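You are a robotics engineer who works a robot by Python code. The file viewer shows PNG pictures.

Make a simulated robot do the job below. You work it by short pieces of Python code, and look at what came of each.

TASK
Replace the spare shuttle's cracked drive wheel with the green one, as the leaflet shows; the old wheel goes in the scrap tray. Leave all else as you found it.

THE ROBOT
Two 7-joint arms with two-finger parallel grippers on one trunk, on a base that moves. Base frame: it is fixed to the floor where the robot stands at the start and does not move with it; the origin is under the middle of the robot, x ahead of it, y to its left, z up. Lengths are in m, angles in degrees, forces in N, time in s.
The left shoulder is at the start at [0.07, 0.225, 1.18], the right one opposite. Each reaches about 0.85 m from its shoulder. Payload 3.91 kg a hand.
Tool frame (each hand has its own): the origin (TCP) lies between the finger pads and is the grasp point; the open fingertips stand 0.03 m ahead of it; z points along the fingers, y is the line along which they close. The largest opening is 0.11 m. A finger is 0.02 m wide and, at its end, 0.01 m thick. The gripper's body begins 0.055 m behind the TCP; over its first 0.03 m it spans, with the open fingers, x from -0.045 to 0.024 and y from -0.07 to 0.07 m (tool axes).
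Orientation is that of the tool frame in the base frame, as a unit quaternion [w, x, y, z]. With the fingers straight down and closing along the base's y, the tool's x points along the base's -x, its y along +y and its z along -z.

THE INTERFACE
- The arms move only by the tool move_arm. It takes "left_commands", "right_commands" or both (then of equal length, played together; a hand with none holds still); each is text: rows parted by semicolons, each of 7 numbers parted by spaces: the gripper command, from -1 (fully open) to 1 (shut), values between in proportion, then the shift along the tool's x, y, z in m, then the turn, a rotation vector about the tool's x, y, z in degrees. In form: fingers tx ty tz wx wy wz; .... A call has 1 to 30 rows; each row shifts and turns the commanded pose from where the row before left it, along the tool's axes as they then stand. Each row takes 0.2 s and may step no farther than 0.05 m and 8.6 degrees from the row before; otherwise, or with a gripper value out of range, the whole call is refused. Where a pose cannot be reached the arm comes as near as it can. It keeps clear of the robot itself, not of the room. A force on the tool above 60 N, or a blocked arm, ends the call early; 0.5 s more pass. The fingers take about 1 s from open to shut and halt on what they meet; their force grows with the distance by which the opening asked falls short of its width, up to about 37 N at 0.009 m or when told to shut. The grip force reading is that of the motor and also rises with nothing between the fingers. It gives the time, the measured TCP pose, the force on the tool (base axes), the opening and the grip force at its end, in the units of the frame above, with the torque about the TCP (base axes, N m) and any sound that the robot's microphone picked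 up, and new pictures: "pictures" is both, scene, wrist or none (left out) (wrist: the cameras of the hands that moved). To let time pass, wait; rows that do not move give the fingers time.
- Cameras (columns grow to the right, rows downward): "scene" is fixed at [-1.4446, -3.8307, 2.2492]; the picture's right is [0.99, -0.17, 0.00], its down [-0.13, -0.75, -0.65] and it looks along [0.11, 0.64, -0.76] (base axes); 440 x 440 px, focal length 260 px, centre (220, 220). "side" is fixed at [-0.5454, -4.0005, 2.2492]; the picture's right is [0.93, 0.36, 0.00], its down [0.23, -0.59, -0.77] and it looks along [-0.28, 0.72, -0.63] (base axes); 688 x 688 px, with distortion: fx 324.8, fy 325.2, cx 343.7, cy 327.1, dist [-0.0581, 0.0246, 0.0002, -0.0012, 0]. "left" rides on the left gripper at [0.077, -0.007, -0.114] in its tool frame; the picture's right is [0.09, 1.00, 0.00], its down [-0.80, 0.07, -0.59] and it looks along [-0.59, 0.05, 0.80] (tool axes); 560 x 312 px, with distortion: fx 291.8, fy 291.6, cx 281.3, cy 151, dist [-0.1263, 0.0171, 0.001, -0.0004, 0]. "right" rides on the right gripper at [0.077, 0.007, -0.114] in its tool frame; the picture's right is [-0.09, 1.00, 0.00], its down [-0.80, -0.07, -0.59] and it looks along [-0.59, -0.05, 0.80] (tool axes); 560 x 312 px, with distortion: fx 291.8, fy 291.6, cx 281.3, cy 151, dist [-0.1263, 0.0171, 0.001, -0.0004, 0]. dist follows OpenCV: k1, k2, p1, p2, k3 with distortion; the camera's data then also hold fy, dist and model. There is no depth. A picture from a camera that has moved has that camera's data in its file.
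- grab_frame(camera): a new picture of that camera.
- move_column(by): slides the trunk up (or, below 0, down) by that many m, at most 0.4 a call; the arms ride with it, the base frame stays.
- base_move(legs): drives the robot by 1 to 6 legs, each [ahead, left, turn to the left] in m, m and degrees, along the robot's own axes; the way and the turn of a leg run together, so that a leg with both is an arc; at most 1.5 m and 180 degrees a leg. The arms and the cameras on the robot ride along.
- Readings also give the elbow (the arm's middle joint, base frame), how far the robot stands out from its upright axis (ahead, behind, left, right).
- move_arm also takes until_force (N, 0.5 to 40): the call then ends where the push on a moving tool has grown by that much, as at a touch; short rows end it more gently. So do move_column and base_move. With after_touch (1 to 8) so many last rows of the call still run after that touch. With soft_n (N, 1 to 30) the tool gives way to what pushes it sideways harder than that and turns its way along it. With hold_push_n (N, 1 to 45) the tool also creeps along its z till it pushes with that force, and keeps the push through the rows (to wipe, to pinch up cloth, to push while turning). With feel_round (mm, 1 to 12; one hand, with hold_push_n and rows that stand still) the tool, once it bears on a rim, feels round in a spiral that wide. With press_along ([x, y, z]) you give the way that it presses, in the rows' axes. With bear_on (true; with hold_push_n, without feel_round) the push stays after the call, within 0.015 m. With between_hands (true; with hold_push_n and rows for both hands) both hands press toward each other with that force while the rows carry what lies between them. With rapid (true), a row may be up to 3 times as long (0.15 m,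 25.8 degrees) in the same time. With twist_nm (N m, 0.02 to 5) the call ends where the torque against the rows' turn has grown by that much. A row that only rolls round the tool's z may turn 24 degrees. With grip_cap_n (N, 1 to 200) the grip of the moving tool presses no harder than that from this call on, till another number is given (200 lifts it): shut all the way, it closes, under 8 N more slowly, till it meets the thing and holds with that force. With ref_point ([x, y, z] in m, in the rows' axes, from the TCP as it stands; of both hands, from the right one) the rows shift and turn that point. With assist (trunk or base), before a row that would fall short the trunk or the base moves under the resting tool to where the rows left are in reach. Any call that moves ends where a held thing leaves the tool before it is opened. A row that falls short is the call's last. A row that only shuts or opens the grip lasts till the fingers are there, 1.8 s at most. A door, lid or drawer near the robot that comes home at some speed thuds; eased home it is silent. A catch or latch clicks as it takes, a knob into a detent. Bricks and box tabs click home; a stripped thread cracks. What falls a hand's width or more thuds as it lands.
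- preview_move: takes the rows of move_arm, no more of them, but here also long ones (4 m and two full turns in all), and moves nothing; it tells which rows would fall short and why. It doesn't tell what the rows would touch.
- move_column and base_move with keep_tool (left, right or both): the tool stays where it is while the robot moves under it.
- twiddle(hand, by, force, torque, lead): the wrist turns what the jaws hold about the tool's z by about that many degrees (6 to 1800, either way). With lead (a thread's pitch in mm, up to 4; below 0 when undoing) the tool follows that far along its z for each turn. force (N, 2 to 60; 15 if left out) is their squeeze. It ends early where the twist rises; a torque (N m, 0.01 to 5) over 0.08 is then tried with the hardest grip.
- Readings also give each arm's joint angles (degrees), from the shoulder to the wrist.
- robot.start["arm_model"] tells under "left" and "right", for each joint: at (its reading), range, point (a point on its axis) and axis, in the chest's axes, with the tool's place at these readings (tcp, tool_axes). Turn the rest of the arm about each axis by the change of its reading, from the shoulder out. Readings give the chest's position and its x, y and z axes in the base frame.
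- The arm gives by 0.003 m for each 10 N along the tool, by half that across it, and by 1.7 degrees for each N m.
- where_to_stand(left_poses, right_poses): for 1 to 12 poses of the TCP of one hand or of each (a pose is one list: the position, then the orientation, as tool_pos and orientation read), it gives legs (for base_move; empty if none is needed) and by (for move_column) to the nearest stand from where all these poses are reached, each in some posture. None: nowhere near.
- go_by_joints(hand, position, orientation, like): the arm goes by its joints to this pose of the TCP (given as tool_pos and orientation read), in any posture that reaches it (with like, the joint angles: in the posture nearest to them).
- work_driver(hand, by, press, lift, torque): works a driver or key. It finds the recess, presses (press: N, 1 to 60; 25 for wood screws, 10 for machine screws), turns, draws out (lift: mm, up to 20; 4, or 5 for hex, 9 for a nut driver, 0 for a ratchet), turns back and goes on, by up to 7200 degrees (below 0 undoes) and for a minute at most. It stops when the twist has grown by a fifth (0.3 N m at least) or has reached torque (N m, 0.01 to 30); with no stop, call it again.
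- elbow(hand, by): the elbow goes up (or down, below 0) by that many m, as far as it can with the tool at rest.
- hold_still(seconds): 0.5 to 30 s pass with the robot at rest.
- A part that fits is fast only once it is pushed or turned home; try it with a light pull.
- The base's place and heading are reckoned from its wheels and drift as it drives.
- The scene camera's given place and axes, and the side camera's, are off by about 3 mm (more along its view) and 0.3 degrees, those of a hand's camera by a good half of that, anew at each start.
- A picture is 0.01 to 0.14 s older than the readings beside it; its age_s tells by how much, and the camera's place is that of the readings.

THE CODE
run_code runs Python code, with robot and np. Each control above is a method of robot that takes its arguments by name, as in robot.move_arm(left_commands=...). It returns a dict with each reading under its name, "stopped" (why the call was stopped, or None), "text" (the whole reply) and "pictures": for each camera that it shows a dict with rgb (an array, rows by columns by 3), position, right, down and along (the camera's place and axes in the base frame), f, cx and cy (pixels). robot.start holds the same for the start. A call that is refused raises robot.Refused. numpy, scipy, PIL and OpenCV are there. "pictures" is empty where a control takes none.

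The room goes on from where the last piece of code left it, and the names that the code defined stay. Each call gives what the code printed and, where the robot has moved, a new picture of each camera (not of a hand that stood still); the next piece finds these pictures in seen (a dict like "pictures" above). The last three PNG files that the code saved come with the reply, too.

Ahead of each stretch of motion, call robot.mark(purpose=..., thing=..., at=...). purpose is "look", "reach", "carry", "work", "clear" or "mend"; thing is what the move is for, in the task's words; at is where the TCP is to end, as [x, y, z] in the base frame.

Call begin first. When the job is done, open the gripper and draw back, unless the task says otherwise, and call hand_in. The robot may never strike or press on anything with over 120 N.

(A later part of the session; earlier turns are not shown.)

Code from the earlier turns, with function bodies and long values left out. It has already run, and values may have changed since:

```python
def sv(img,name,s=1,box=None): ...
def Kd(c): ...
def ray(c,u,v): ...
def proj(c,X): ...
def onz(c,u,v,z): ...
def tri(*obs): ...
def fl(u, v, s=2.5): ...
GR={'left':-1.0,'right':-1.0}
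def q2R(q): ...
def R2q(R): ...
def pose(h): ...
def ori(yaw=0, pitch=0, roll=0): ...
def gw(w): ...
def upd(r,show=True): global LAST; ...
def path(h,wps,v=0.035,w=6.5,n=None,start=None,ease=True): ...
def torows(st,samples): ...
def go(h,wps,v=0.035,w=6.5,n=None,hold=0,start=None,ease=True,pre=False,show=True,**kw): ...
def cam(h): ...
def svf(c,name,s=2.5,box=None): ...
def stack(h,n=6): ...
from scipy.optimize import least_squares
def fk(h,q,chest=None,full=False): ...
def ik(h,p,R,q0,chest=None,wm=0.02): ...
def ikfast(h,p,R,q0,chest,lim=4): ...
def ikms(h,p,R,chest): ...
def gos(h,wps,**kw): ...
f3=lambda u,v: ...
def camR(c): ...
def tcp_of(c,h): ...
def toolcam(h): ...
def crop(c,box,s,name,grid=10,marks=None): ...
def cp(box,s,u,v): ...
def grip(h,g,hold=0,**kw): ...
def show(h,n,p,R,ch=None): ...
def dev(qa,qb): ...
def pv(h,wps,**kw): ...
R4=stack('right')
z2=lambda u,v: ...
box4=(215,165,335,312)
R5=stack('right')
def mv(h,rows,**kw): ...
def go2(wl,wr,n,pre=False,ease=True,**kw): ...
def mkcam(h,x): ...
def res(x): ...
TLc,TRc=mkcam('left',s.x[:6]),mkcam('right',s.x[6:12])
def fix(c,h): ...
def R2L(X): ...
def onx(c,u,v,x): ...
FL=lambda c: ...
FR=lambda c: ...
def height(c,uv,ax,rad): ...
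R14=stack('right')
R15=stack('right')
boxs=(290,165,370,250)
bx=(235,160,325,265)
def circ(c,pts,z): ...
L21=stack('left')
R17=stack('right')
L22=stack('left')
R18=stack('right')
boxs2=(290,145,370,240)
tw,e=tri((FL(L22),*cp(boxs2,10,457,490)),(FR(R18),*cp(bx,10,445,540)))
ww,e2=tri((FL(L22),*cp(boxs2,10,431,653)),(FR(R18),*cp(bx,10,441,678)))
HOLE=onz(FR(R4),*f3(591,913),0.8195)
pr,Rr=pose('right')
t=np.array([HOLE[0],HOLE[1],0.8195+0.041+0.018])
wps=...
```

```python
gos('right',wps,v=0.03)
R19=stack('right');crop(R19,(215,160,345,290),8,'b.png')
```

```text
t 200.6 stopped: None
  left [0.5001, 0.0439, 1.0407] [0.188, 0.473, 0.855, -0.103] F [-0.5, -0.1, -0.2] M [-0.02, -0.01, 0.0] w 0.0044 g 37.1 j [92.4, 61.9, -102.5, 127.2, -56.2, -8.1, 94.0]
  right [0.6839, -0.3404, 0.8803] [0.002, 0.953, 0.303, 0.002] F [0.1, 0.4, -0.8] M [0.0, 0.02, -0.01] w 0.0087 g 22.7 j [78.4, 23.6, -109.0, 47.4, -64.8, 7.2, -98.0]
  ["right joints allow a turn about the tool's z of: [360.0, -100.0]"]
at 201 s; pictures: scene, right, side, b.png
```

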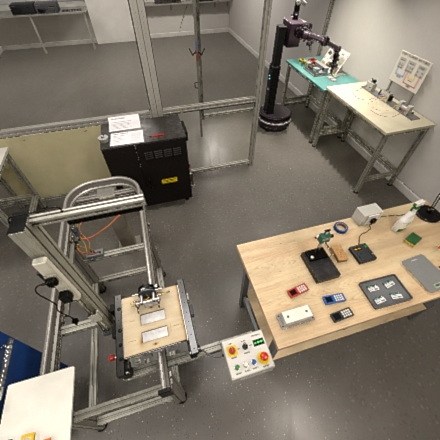

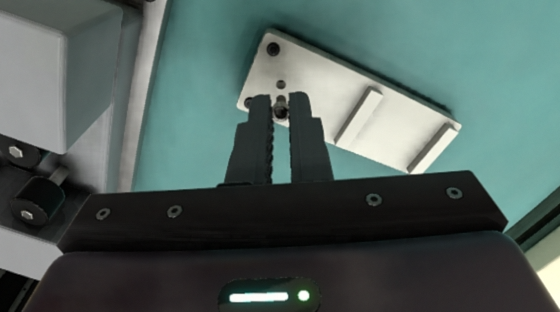

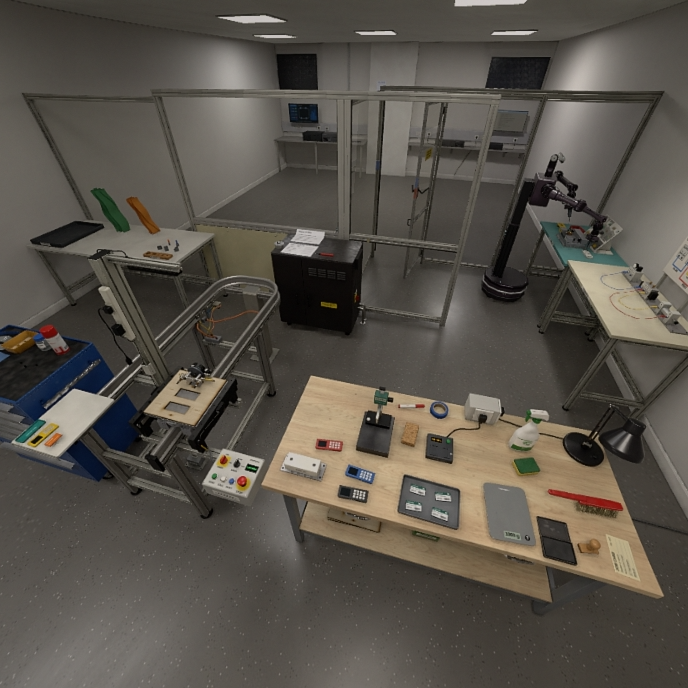

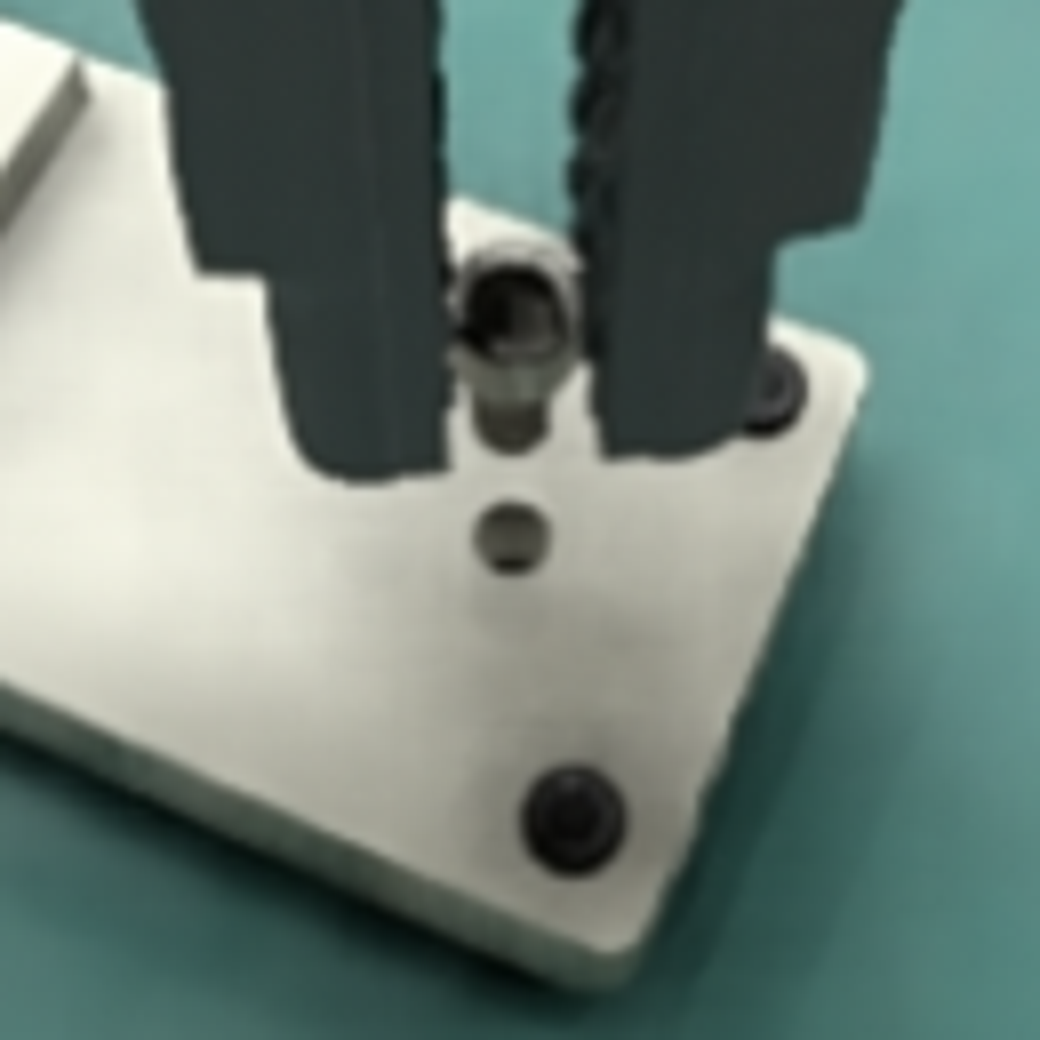

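```python
bh=(215,160,345,290)
X,e=tri((FR(R4),*f3(591,913)),(FR(R19),*cp(bh,8,512,538)));print(X,e)
print('bolt',tri((FR(R4),*f3(501,903)),(FR(R19),*cp(bh,8,574,821))))
prc,Rrc=tcp_of(R19,'right');pr,Rr=pose('right');print(prc,pr,Rrc.inv().apply(X-prc))
for z in(0.059,0.061,0.063):print(z,onz(TRc,*cp(bh,8,512,538),z),np.linalg.norm(onz(TRc,*cp(bh,8,474,538),z)-onz(TRc,*cp(bh,8,551,536),z)))
print('tip',onx(TRc,*cp(bh,8,511,455),0.0024),'head',onz(TRc,*cp(bh,8,514,305),0.0248),'shank w',np.linalg.norm(onz(TRc,*cp(bh,8,474,412),0.04)-onz(TRc,*cp(bh,8,549,410),0.04)))
```

```text
[ 0.6834 -0.3419  0.8158] [0.0005, 0.0005]
bolt (array([ 0.7017, -0.3256,  0.8172]), [0.0006, 0.0006])
[ 0.6838 -0.3419  0.8815] [ 0.6839 -0.3404  0.8803] [-0.0004 -0.0006  0.0657]
0.059 [0.0023 0.0002 0.059 ] 0.006126556787002848
0.061 [0.0015 0.0001 0.061 ] 0.006197022003639794
0.063 [0.0006 0.     0.063 ] 0.006267487220276736
tip [0.0024 0.0003 0.0434] head [ 0.     -0.0001  0.0248] shank w 0.005488765684700718
at 201 s; pictures: none, as the robot has not moved
```

```python
rows=[(0.95,0.0002,-0.0003,0.005),(0.95,0,0,0.005),(0.95,0,0,0.004)]+[(0.95,0,0,0.002)]*12
mv('right',rows,until_force=2.5)
R20=stack('right');crop(R20,bh,8,'b.png');print(tcp_of(R20,'right')[0])
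```

```text
t 203.7 stopped: stopped in row 13 (right hand): the force on the tool changed by as much as was asked; the commanded pose now lies on the row's line, as far along as the tool got
  left [0.5001, 0.0438, 1.0406] [0.188, 0.473, 0.855, -0.103] F [0.0, 0.0, -0.2] M [0.02, 0.0, -0.05] w 0.0044 g 36.8 j [92.4, 61.8, -102.5, 127.2, -56.2, -8.1, 94.0]
  right [0.6833, -0.3423, 0.8472] [0.002, 0.953, 0.303, 0.002] F [0.4, 0.7, 0.4] M [0.0, -0.01, -0.04] w 0.0087 g 23.4 j [74.6, 20.0, -110.5, 40.4, -61.6, 8.8, -99.9]
  ["right joints allow a turn about the tool's z of: [360.0, -100.0]", "stopped in row 13 (right hand): the force on the tool changed by as much as was asked; the commanded pose now lies on the row's line, as far along as the tool got"]
[ 0.6824 -0.3428  0.848 ]
at 204 s; pictures: scene, right, side, b.png
```

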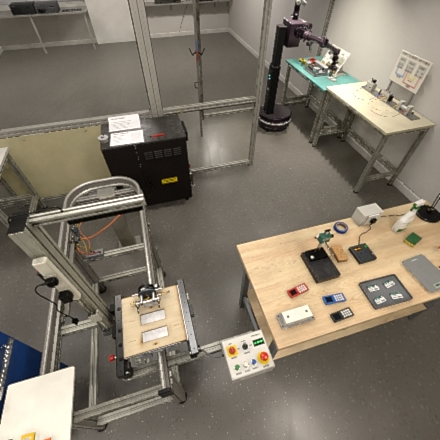

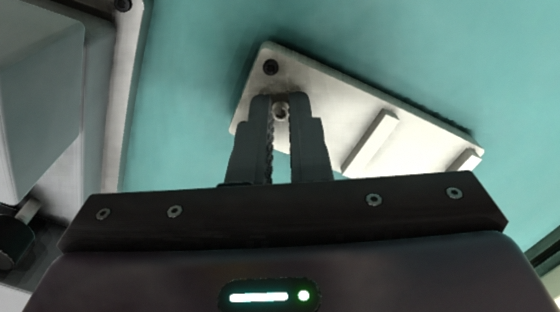

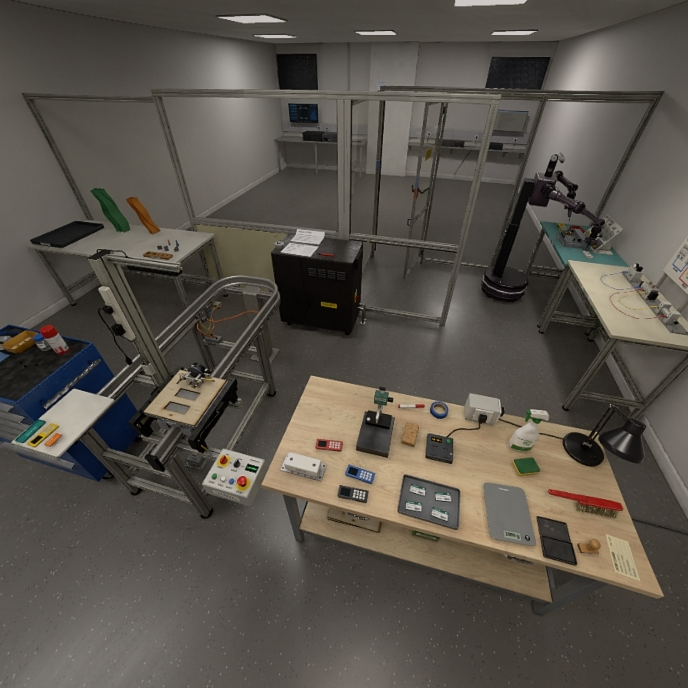

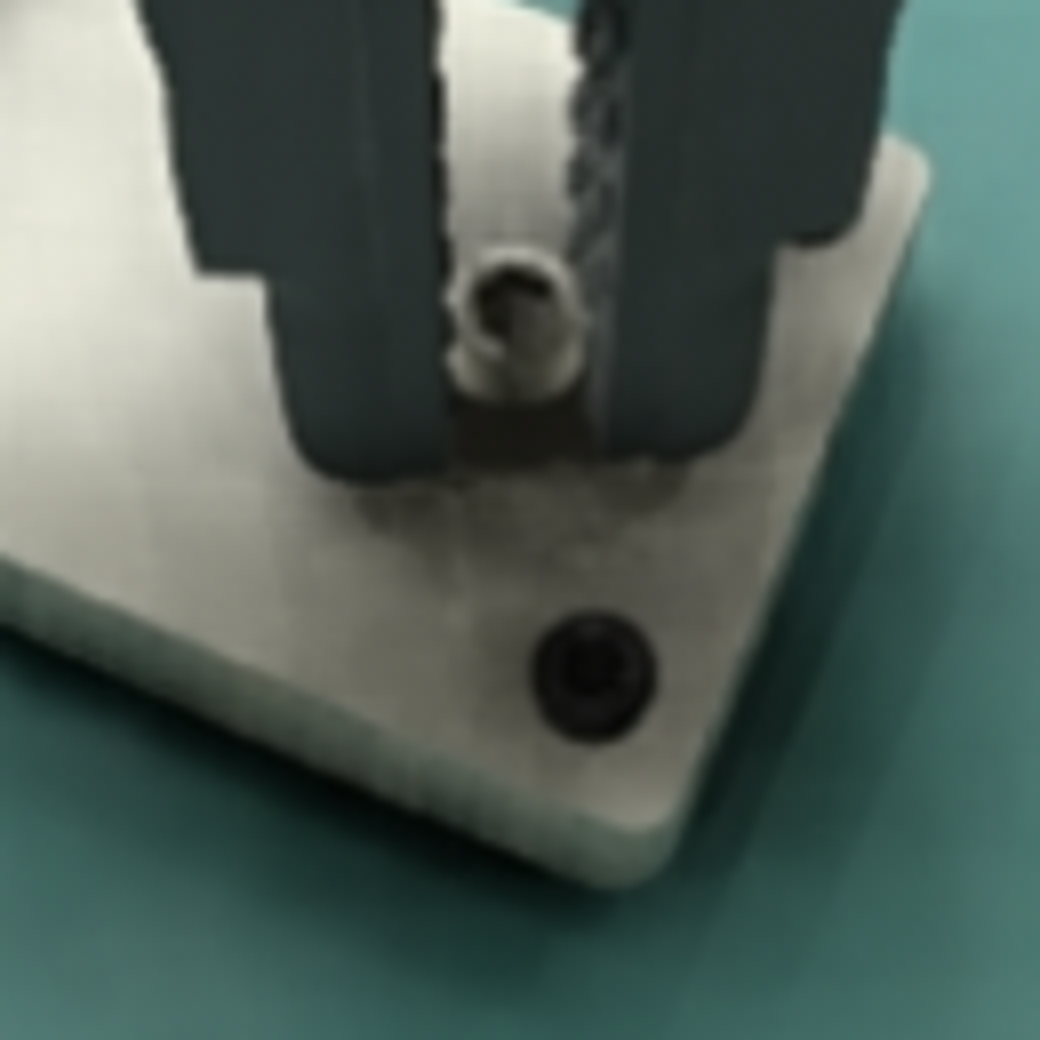

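```python
SCREW_PARK=pose('right');SCREW_PARK_IMG=R20;pr,Rr=SCREW_PARK
robot.mark(purpose='clear',thing='wheel screw',at=(pr+[0,0,0.05]).round(3).tolist())
grip('right',gw(0.02),grip_cap_n=200)
R21=stack('right',3)
AX=np.array([0.5357,-0.1148])
t=np.array([AX[0],AX[1],0.955])
robot.mark(purpose='reach',thing='brass washer',at=t.round(3).tolist())
gos('right',[(pr+[0,0,0.05],Rr,gw(0.028)),((0.65,-0.30,0.965),ori(-165),gw(0.04)),((0.55,-0.14,0.975),ori(155),gw(0.044)),(t,ori(150),gw(0.044))],v=0.035)
R22=stack('right');crop(R21,bh,5,'a.png');crop(R22,(205,160,355,290),7,'b.png')
```

```text
t 204.5 stopped: None
  left [0.5001, 0.0439, 1.0408] [0.188, 0.473, 0.855, -0.102] F [0.1, -0.3, -0.3] M [0.02, -0.01, -0.01] w 0.0044 g 37.0 j [92.4, 61.9, -102.4, 127.2, -56.2, -8.1, 94.0]
  right [0.6833, -0.3424, 0.8471] [0.002, 0.953, 0.303, 0.001] F [0.2, -0.6, 0.5] M [-0.01, 0.01, -0.02] w 0.0196 g 0.1 j [74.6, 19.9, -110.5, 40.2, -61.7, 8.9, -100.0]
  ["right joints allow a turn about the tool's z of: [360.0, -100.0]"]
t 208.9 stopped: None
  left [0.4997, 0.0445, 1.041] [0.188, 0.473, 0.855, -0.103] F [0.5, -0.6, -0.3] M [-0.01, -0.01, 0.02] w 0.0044 g 37.1 j [91.9, 61.7, -102.7, 126.9, -55.7, -8.5, 93.6]
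  right [0.535, -0.1136, 0.9595] [-0.001, 0.966, -0.26, -0.001] F [-0.9, 0.2, 0.5] M [-0.01, -0.04, 0.0] w 0.0436 g 0.1 j [88.9, 14.3, -108.5, 89.6, -71.0, -1.1, 15.4]
  ["right joints allow a turn about the tool's z of: [160.0, -210.0]"]
at 209 s; pictures: scene, right, side, a.png, b.png
```

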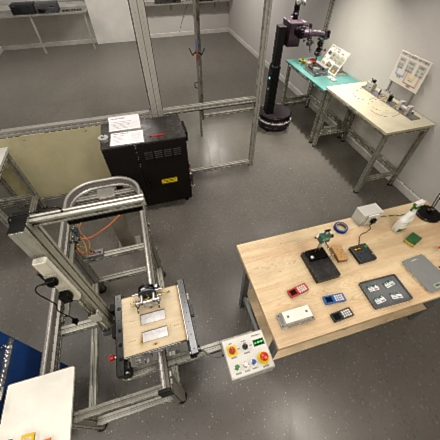

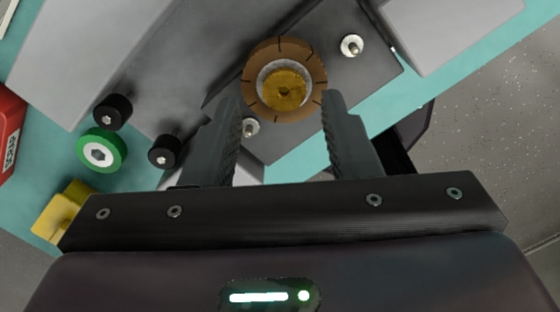

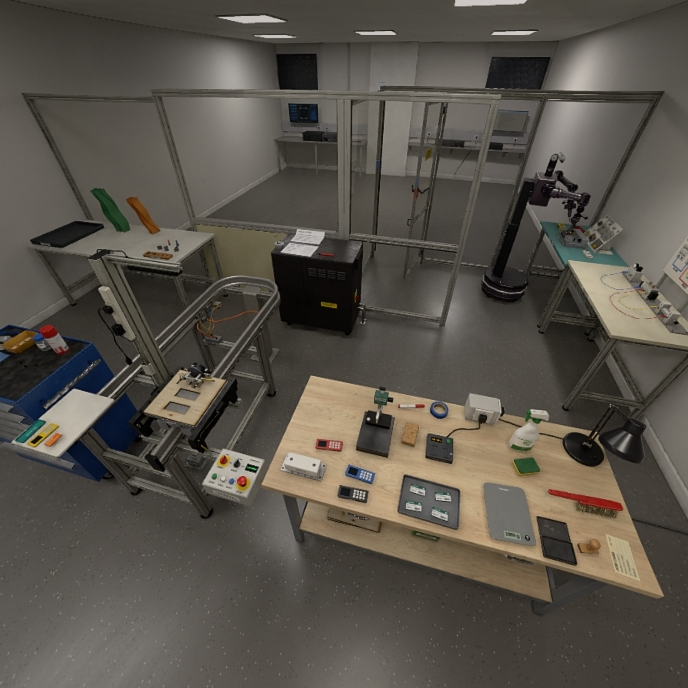

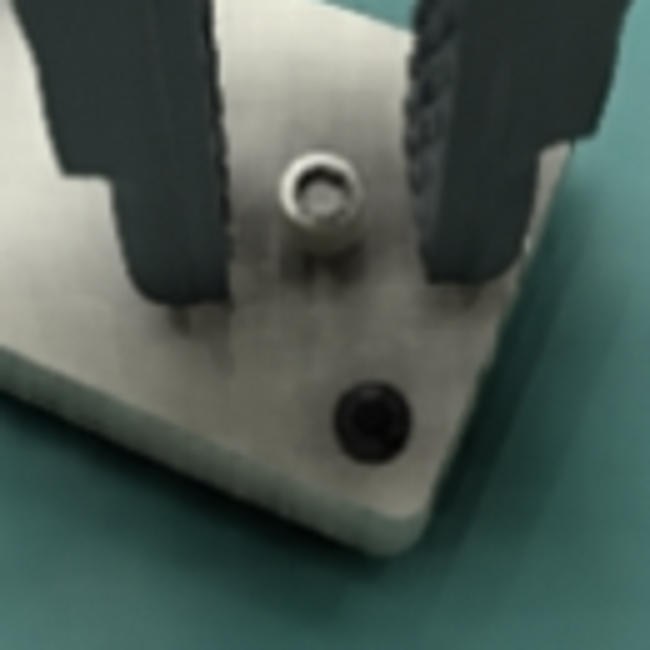

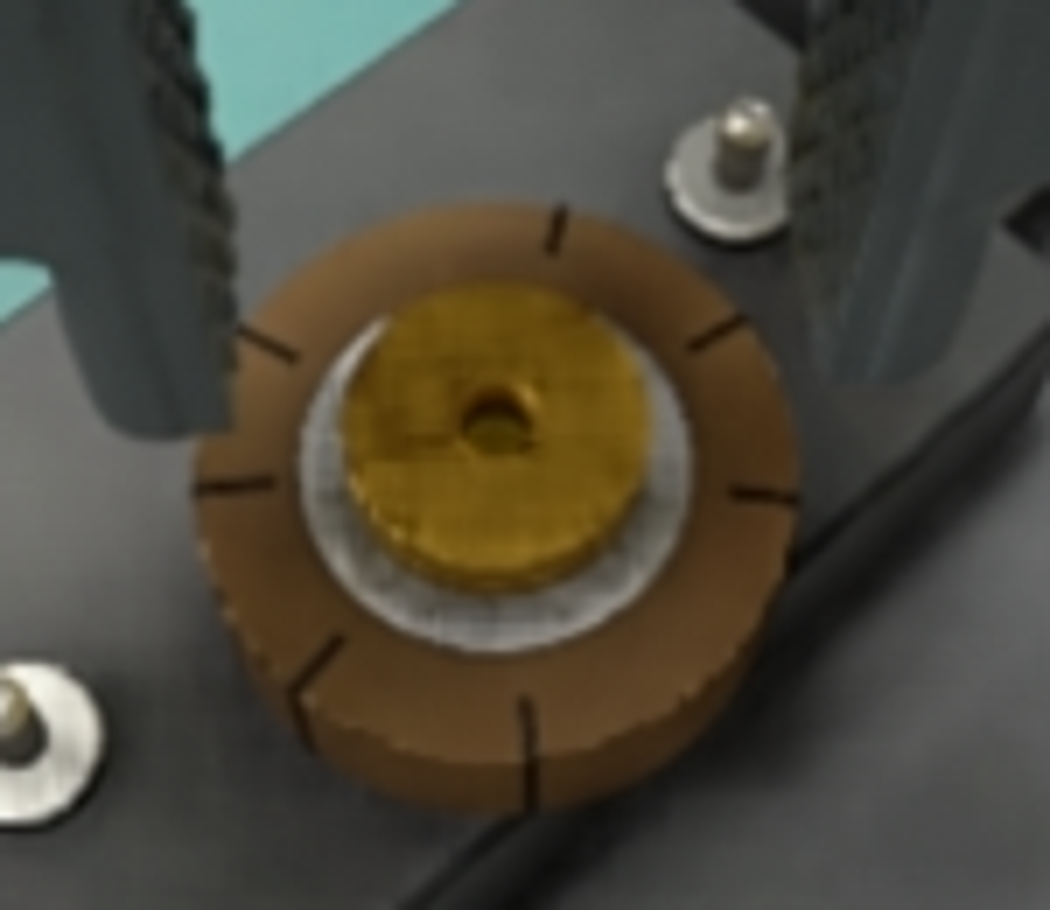

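```python
from scipy.ndimage import map_coordinates,gaussian_filter
def chan(c,kind):
    a=c['rgb'].astype(float)
    if kind=='b': return a[...,2]
    if kind=='g': return a.mean(2)
    if kind=='rb': return a[...,0]-a[...,2]
    if kind=='gr': return a[...,1]-a[...,0]
    if kind=='r': return a[...,0]
def edgepts(c,T,cen,r,img,sign,angs,win=0.002):
    out=[]
    for a in np.radians(angs):
        rr=r+np.linspace(-win,win,41);X=np.c_[cen[0]+rr*np.cos(a),cen[1]+rr*np.sin(a),np.full(41,cen[2])]
        uv=proj(T,X);v=map_coordinates(img,[uv[:,1],uv[:,0]],order=3,mode='nearest')
        g=sign*np.gradient(gaussian_filter(v,1.5));k=np.argmax(g)
        if 2<k<38 and g[k]>0.4:
            lo,hi=max(k-5,0),min(k+6,41);w=np.clip(g[lo:hi]-0.3*g[k],0,None);out.append((uv[lo:hi]*w[:,None]).sum(0)/w.sum())
    return np.array(out)
def fitcirc(c,T,cen,r,kind,sign,angs,win=0.002,fixr=True):
    img=chan(c,kind);cen=np.array(cen,float)
    for it in range(3):
        P_=edgepts(c,T,cen,r,img,sign,angs,win if it==0 else 0.0013)
        def f(x):
            z=x[2] if fixr else cen[2];rr=r if fixr else x[2]
            X=np.array([onz(T,*p,z) for p in P_]);return (np.linalg.norm(X[:,:2]-x[:2],axis=1)-rr)*1000
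        s=least_squares(f,[cen[0],cen[1],cen[2] if fixr else r],loss='soft_l1',f_scale=0.1,x_scale=0.001)
        if fixr: cen=s.x
        else: cen=np.r_[s.x[:2],cen[2]];r=s.x[2]
    return cen,r,len(P_),np.median(np.abs(s.fun)),P_
for nm,c,an in (('R14',R14,range(-110,111,5)),('R15',R15,range(-50,51,4)),('R18',R18,range(-100,101,5)),('R22',R22,range(-135,136,5))):
    p,R=tcp_of(c,'right');c0=R.inv().apply(np.r_[AX,0.897]-p)
    cen,r,n,e,P_=fitcirc(c,TRc,c0,0.018,'b',-1,an,0.003,fixr=False)
    print(nm,p,cen,'D',round(2*r,5),n,round(e,3),p+R.apply(cen))
bw=(205,160,355,290);crop(R22,bw,7,'b.png',marks=P_)
```

```text
R14 [ 0.5359 -0.1119  0.9613] [ 0.002  -0.0014  0.0643] D 0.0363 45 0.057 [ 0.5359 -0.1144  0.897 ]
R15 [ 0.5355 -0.1152  0.9381] [-0.0018  0.0006  0.0411] D 0.03691 26 0.042 [ 0.5361 -0.1135  0.897 ]
R18 [ 0.5359 -0.1154  0.9725] [-0.0013  0.      0.0755] D 0.03646 41 0.057 [ 0.5362 -0.1161  0.897 ]
R22 [ 0.5371 -0.1123  0.9599] [-0.0007  0.0021  0.0629] D 0.03653 55 0.06 [ 0.5354 -0.1135  0.897 ]
at 209 s; pictures: b.png
```

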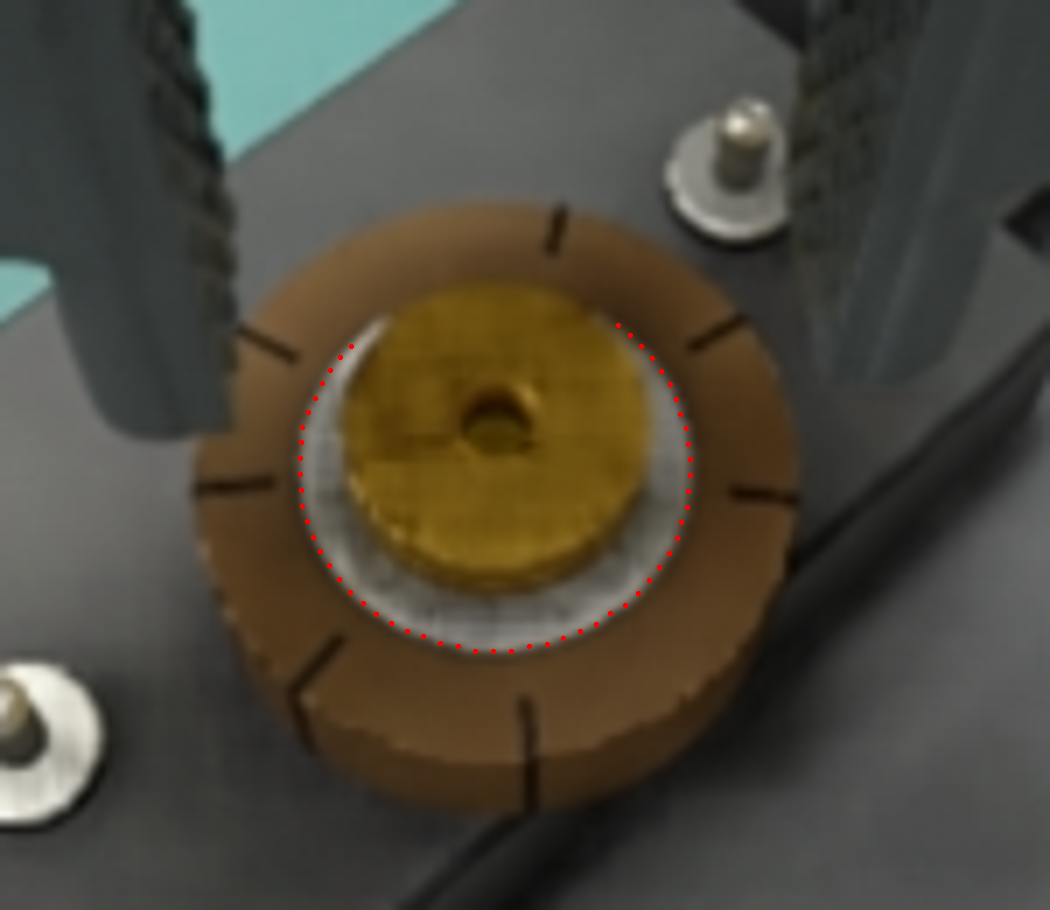

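```python
g=gw(0.036)
mv('right',[(g,-0.0002,0.001,0.008),(g,-0.0001,0.0011,0.009),(g,0,0,0.006),(g,0,0,0.004),(g,0,0,0.003)],until_force=3)
R23=stack('right',3);crop(R23,bw,6,'a.png')
p,R=tcp_of(R23,'right');print(p,fitcirc(R23,TRc,[0,0,0.032],0.018,'b',-1,range(-70,71,4),0.003)[:4])
```

```text
t 211.1 stopped: stopped in row 5 (right hand): the force on the tool changed by as much as was asked; the commanded pose now lies on the row's line, as far along as the tool got
  left [0.4997, 0.0444, 1.041] [0.188, 0.473, 0.855, -0.103] F [0.3, -0.2, -0.5] M [-0.02, 0.03, -0.04] w 0.0044 g 36.9 j [92.3, 61.8, -102.5, 127.1, -56.1, -8.2, 93.9]
  right [0.5345, -0.1151, 0.9289] [-0.001, 0.966, -0.26, -0.002] F [-0.5, -0.1, -0.4] M [-0.03, -0.02, 0.02] w 0.0356 g 0.0 j [87.0, 13.3, -111.6, 87.7, -67.4, -2.1, 14.7]
  ["right joints allow a turn about the tool's z of: [160.0, -210.0]", "stopped in row 5 (right hand): the force on the tool changed by as much as was asked; the commanded pose now lies on the row's line, as far along as the tool got"]
[ 0.534  -0.1142  0.929 ] (array([ 0.0009, -0.0004,  0.0302]), 0.018, 36, np.float64(0.059996842543198065))
at 211 s; pictures: scene, right, side, a.png
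```

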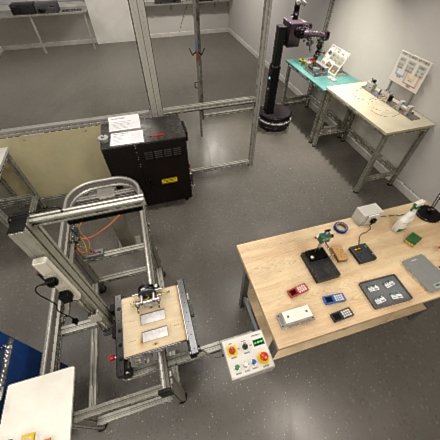

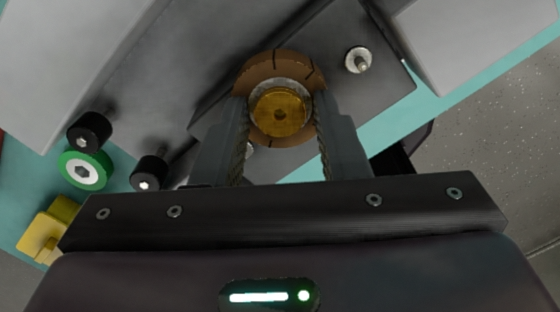

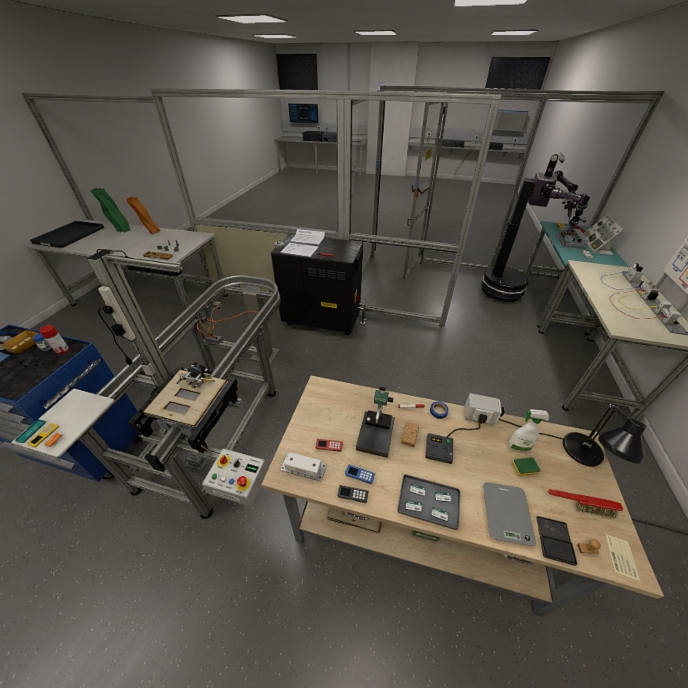

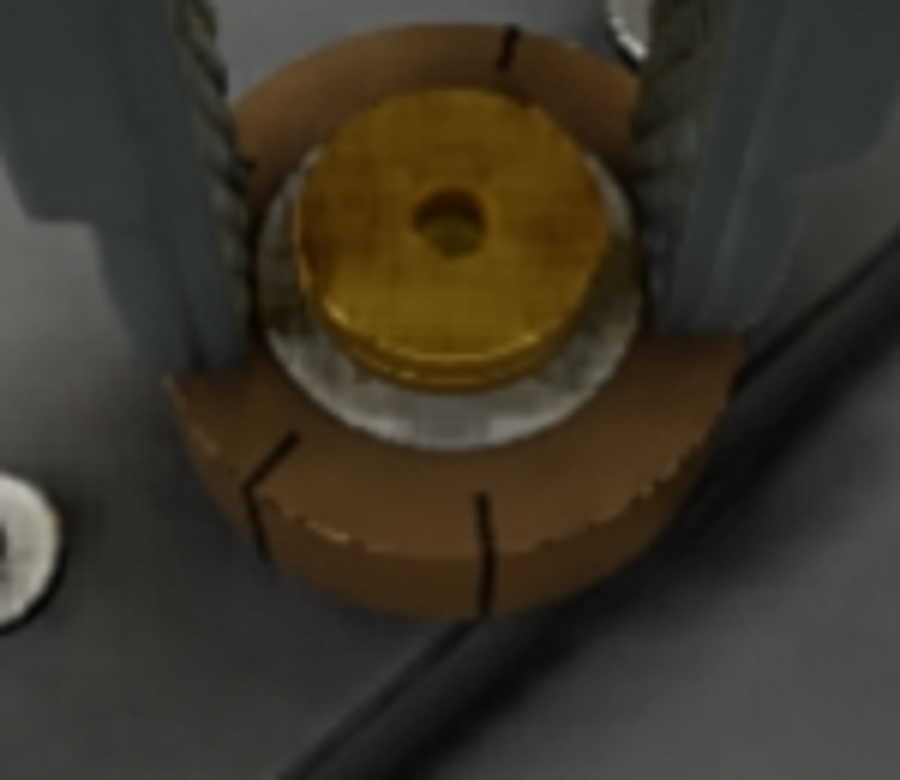

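```python
gwash=gw(0.0215)
mv('right',[(gwash,0.0007,-0.0003,-0.001),(gwash,),(gwash,),(gwash,)])
WASH_SEAT=pose('right');R24=stack('right',3)
pr,Rr=WASH_SEAT
robot.mark(purpose='carry',thing='brass washer (set aside on the bench)',at=[0.56,-0.35,0.832])
gos('right',[(pr+[0,0,0.028],Rr,None)],v=0.008)
L23=stack('left');R25=stack('right');crop(L23,boxs2,10,'a.png');crop(R25,bw,7,'b.png')
```

```text
t 211.9 stopped: None
  left [0.4997, 0.0446, 1.041] [0.188, 0.473, 0.855, -0.103] F [0.2, -0.3, 0.1] M [-0.01, 0.01, 0.03] w 0.0044 g 37.1 j [92.3, 61.8, -102.5, 127.1, -56.1, -8.2, 93.9]
  right [0.535, -0.1139, 0.9286] [-0.001, 0.966, -0.26, -0.002] F [0.6, 0.1, -0.3] M [-0.04, 0.02, -0.02] w 0.0271 g 21.3 j [87.1, 13.3, -111.5, 87.5, -67.5, -1.9, 14.5]
  ["right joints allow a turn about the tool's z of: [160.0, -210.0]"]
t 213.2 stopped: None
  left [0.4997, 0.0444, 1.0411] [0.188, 0.473, 0.855, -0.103] F [0.5, 0.5, -1.1] M [0.02, 0.02, -0.01] w 0.0044 g 37.8 j [92.3, 61.8, -102.5, 127.1, -56.1, -8.2, 93.9]
  right [0.5353, -0.1173, 0.9576] [-0.001, 0.966, -0.26, -0.002] F [-0.4, 0.1, -0.5] M [-0.03, 0.03, 0.0] w 0.0271 g 22.7 j [89.8, 14.8, -109.4, 90.4, -70.5, -0.4, 15.8]
  ["right joints allow a turn about the tool's z of: [160.0, -210.0]"]
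at 213 s; pictures: scene, right, side, a.png, b.png
```

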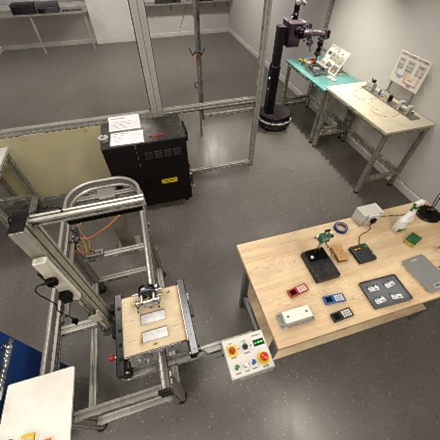

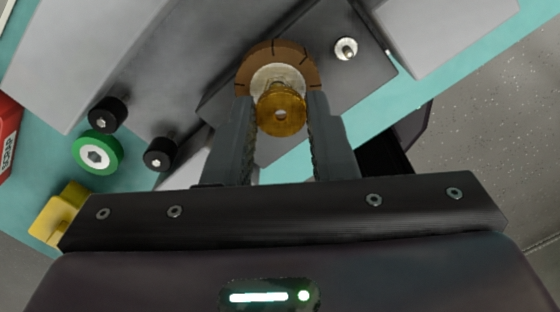

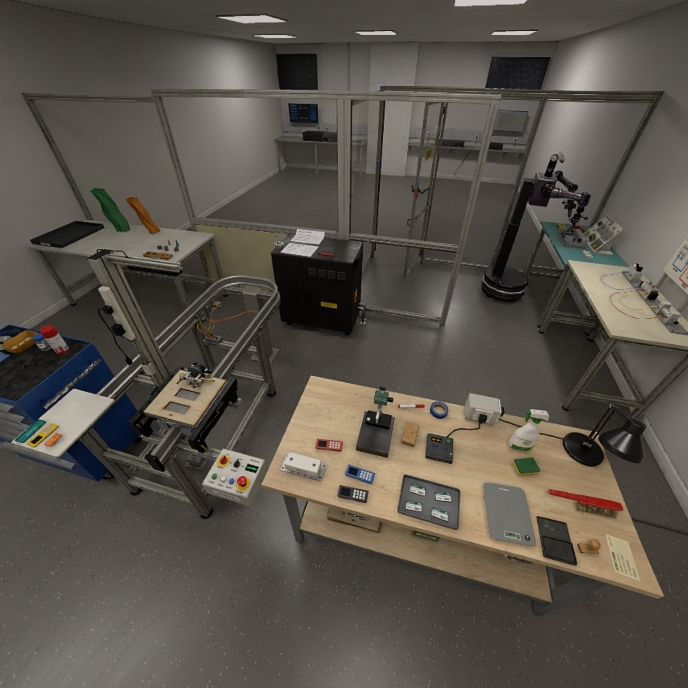

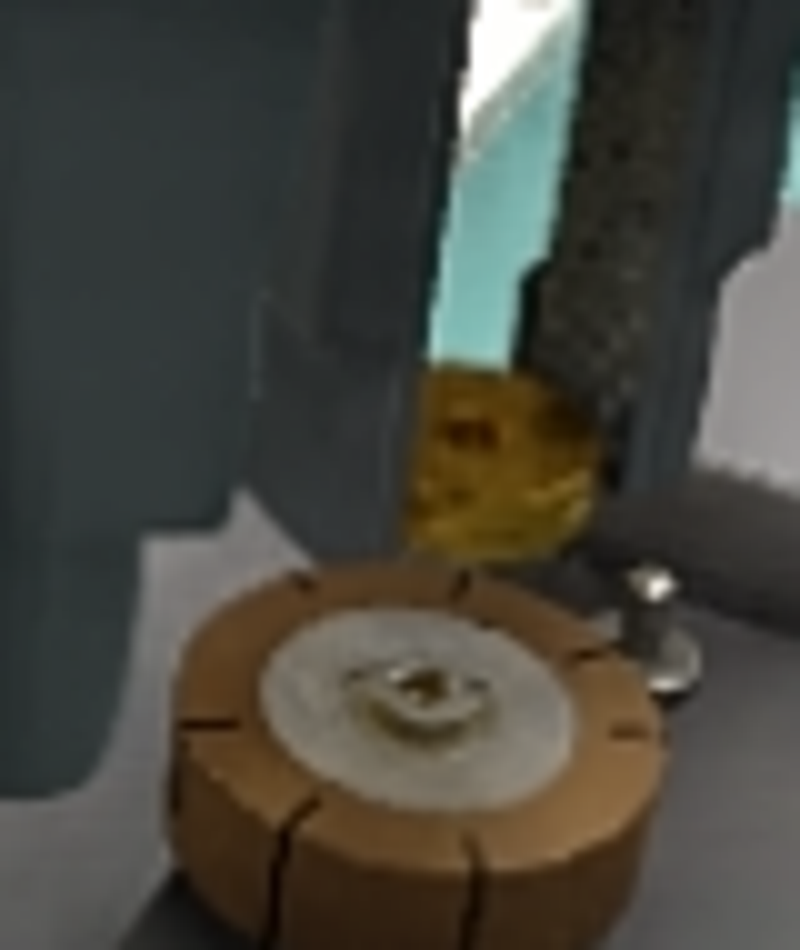

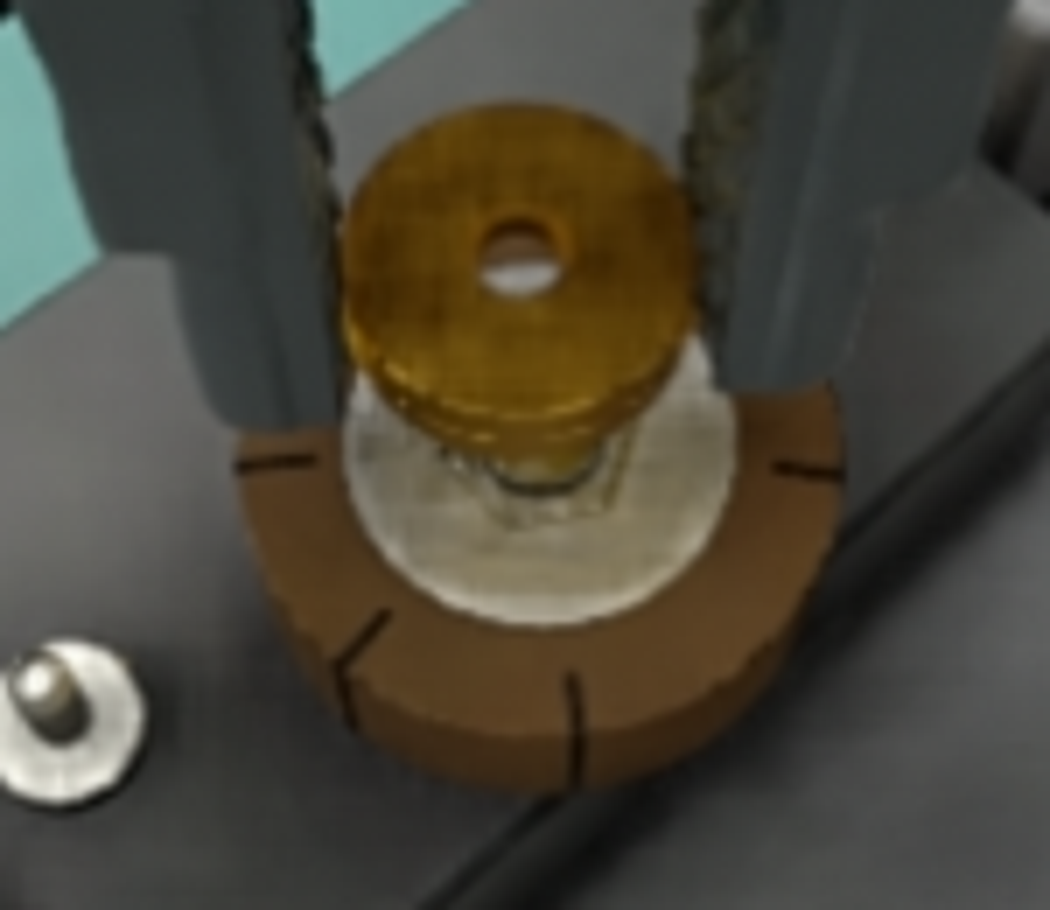

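```python
pr,Rr=pose('right')
gos('right',[((0.55,-0.27,0.958),ori(135),None),((0.565,-0.355,0.90),ori(125),None),((0.567,-0.36,0.848),ori(125),None)],v=0.035,pictures='none')
mv('right',[(gwash,0,0,0.004)]*2+[(gwash,0,0,0.002)]*9,until_force=2.5)
R26=stack('right',3);crop(R26,bw,6,'b.png')
```

```text
t 216.6 stopped: None
  left [0.4988, 0.0435, 1.0407] [0.188, 0.473, 0.855, -0.102] F [0.4, 1.6, -0.2] M [0.01, 0.0, -0.01] w 0.0044 g 36.8 j [92.4, 61.8, -102.4, 127.1, -56.2, -8.0, 94.0]
  right [0.5661, -0.358, 0.8485] [-0.001, 0.887, -0.461, 0.002] F [0.5, -0.1, -0.5] M [-0.04, -0.01, 0.01] w 0.0271 g 21.7 j [80.6, 42.6, -117.8, 82.8, -54.9, -3.1, 5.9]
  ["right joints allow a turn about the tool's z of: [180.0, -190.0]"]
t 218.8 stopped: stopped in row 8 (right hand): the force on the tool changed by as much as was asked; the commanded pose now lies on the row's line, as far along as the tool got
  left [0.4987, 0.0435, 1.0407] [0.188, 0.473, 0.855, -0.103] F [-1.0, -0.8, -0.3] M [-0.03, -0.02, 0.02] w 0.0044 g 37.1 j [92.4, 61.8, -102.4, 127.1, -56.2, -8.0, 94.0]
  right [0.5668, -0.3583, 0.83] [0.0, 0.887, -0.461, 0.001] F [0.1, -0.8, -0.9] M [-0.01, 0.02, -0.02] w 0.0271 g 21.9 j [78.2, 41.0, -118.0, 79.7, -53.1, -3.0, 4.9]
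  ["right joints allow a turn about the tool's z of: [180.0, -190.0]", "stopped in row 8 (right hand): the force on the tool changed by as much as was asked; the commanded pose now lies on the row's line, as far along as the tool got"]
at 219 s; pictures: scene, right, side, b.png
```

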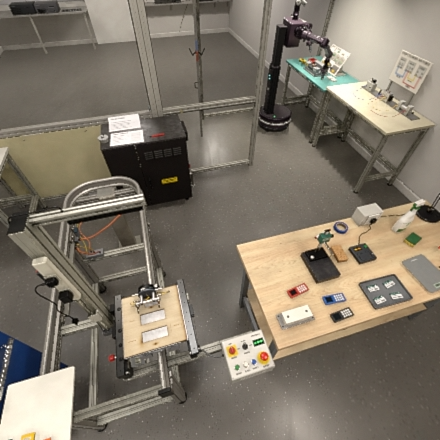

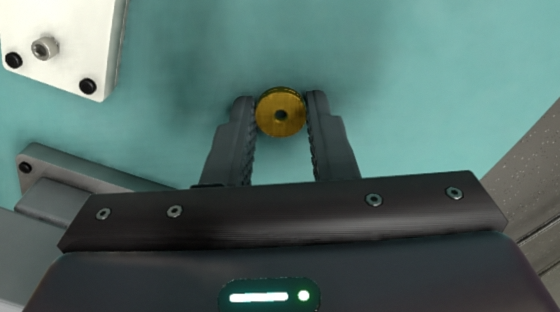

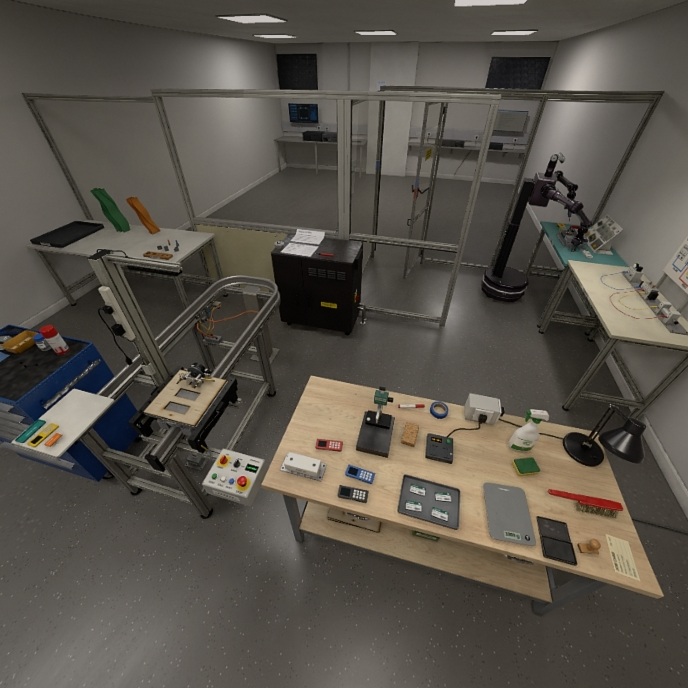

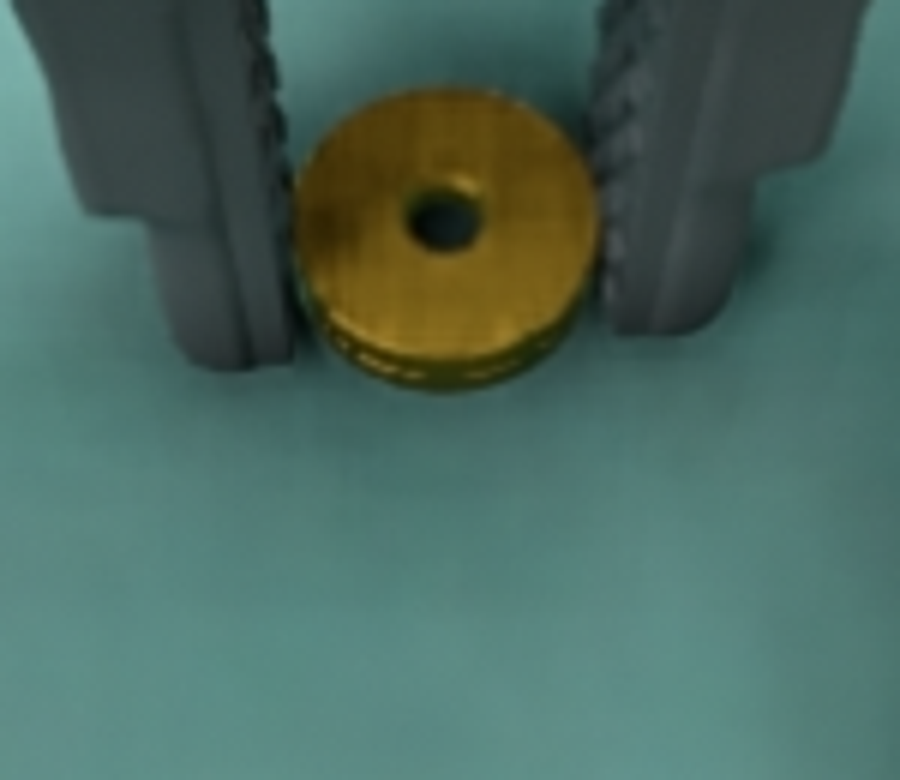

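```python
WASH_PARK=pose('right');pr,Rr=WASH_PARK
robot.mark(purpose='clear',thing='brass washer',at=(pr+[0,0,0.05]).round(3).tolist())
grip('right',gw(0.04),pictures='none')
AX=np.array([0.5357,-0.1146]);t=np.array([AX[0],AX[1],0.953])
robot.mark(purpose='reach',thing='cracked drive wheel',at=t.round(3).tolist())
gos('right',[(pr+[0,0,0.055],Rr,gw(0.052)),((0.555,-0.29,0.955),ori(112),gw(0.072)),((0.538,-0.14,0.965),ori(98),gw(0.072)),(t,ori(96.3),gw(0.072))],v=0.035)
R27=stack('right');crop(R27,bw,8,'b.png')
p,R=tcp_of(R27,'right');print(p,fitcirc(R27,TRc,R.inv().apply(np.r_[AX,0.899]-p),0.018,'b',-1,range(0,360,5),0.004)[:4])
```

```text
t 219.6 stopped: None
  left [0.4987, 0.0436, 1.0408] [0.188, 0.473, 0.855, -0.102] F [0.3, -0.3, 0.2] M [0.0, 0.03, 0.01] w 0.0044 g 37.0 j [92.4, 61.8, -102.4, 127.1, -56.2, -8.1, 94.0]
  right [0.567, -0.3592, 0.8309] [-0.001, 0.887, -0.461, 0.0] F [-0.5, 0.3, 0.4] M [-0.03, 0.03, 0.02] w 0.0403 g 0.1 j [78.3, 41.1, -118.0, 79.7, -53.1, -2.9, 4.8]
  ["right joints allow a turn about the tool's z of: [180.0, -190.0]"]
t 223.0 stopped: None
  left [0.5006, 0.0432, 1.0396] [0.188, 0.473, 0.855, -0.103] F [0.7, -0.9, 0.0] M [0.0, -0.01, -0.03] w 0.0044 g 36.9 j [92.8, 61.9, -102.2, 127.3, -56.7, -7.7, 94.3]
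  right [0.5355, -0.1125, 0.9538] [0.001, 0.746, -0.665, 0.001] F [-0.7, -0.1, 0.1] M [-0.01, 0.03, -0.01] w 0.0723 g 0.1 j [87.2, 14.7, -105.8, 89.3, -73.5, -2.6, 68.0]
  ["right joints allow a turn about the tool's z of: [110.0, -260.0]"]
[ 0.5366 -0.1139  0.955 ] (array([0.0017, 0.0003, 0.0558]), 0.018, 72, np.float64(0.06661748084297106))
at 223 s; pictures: scene, right, side, b.png
```

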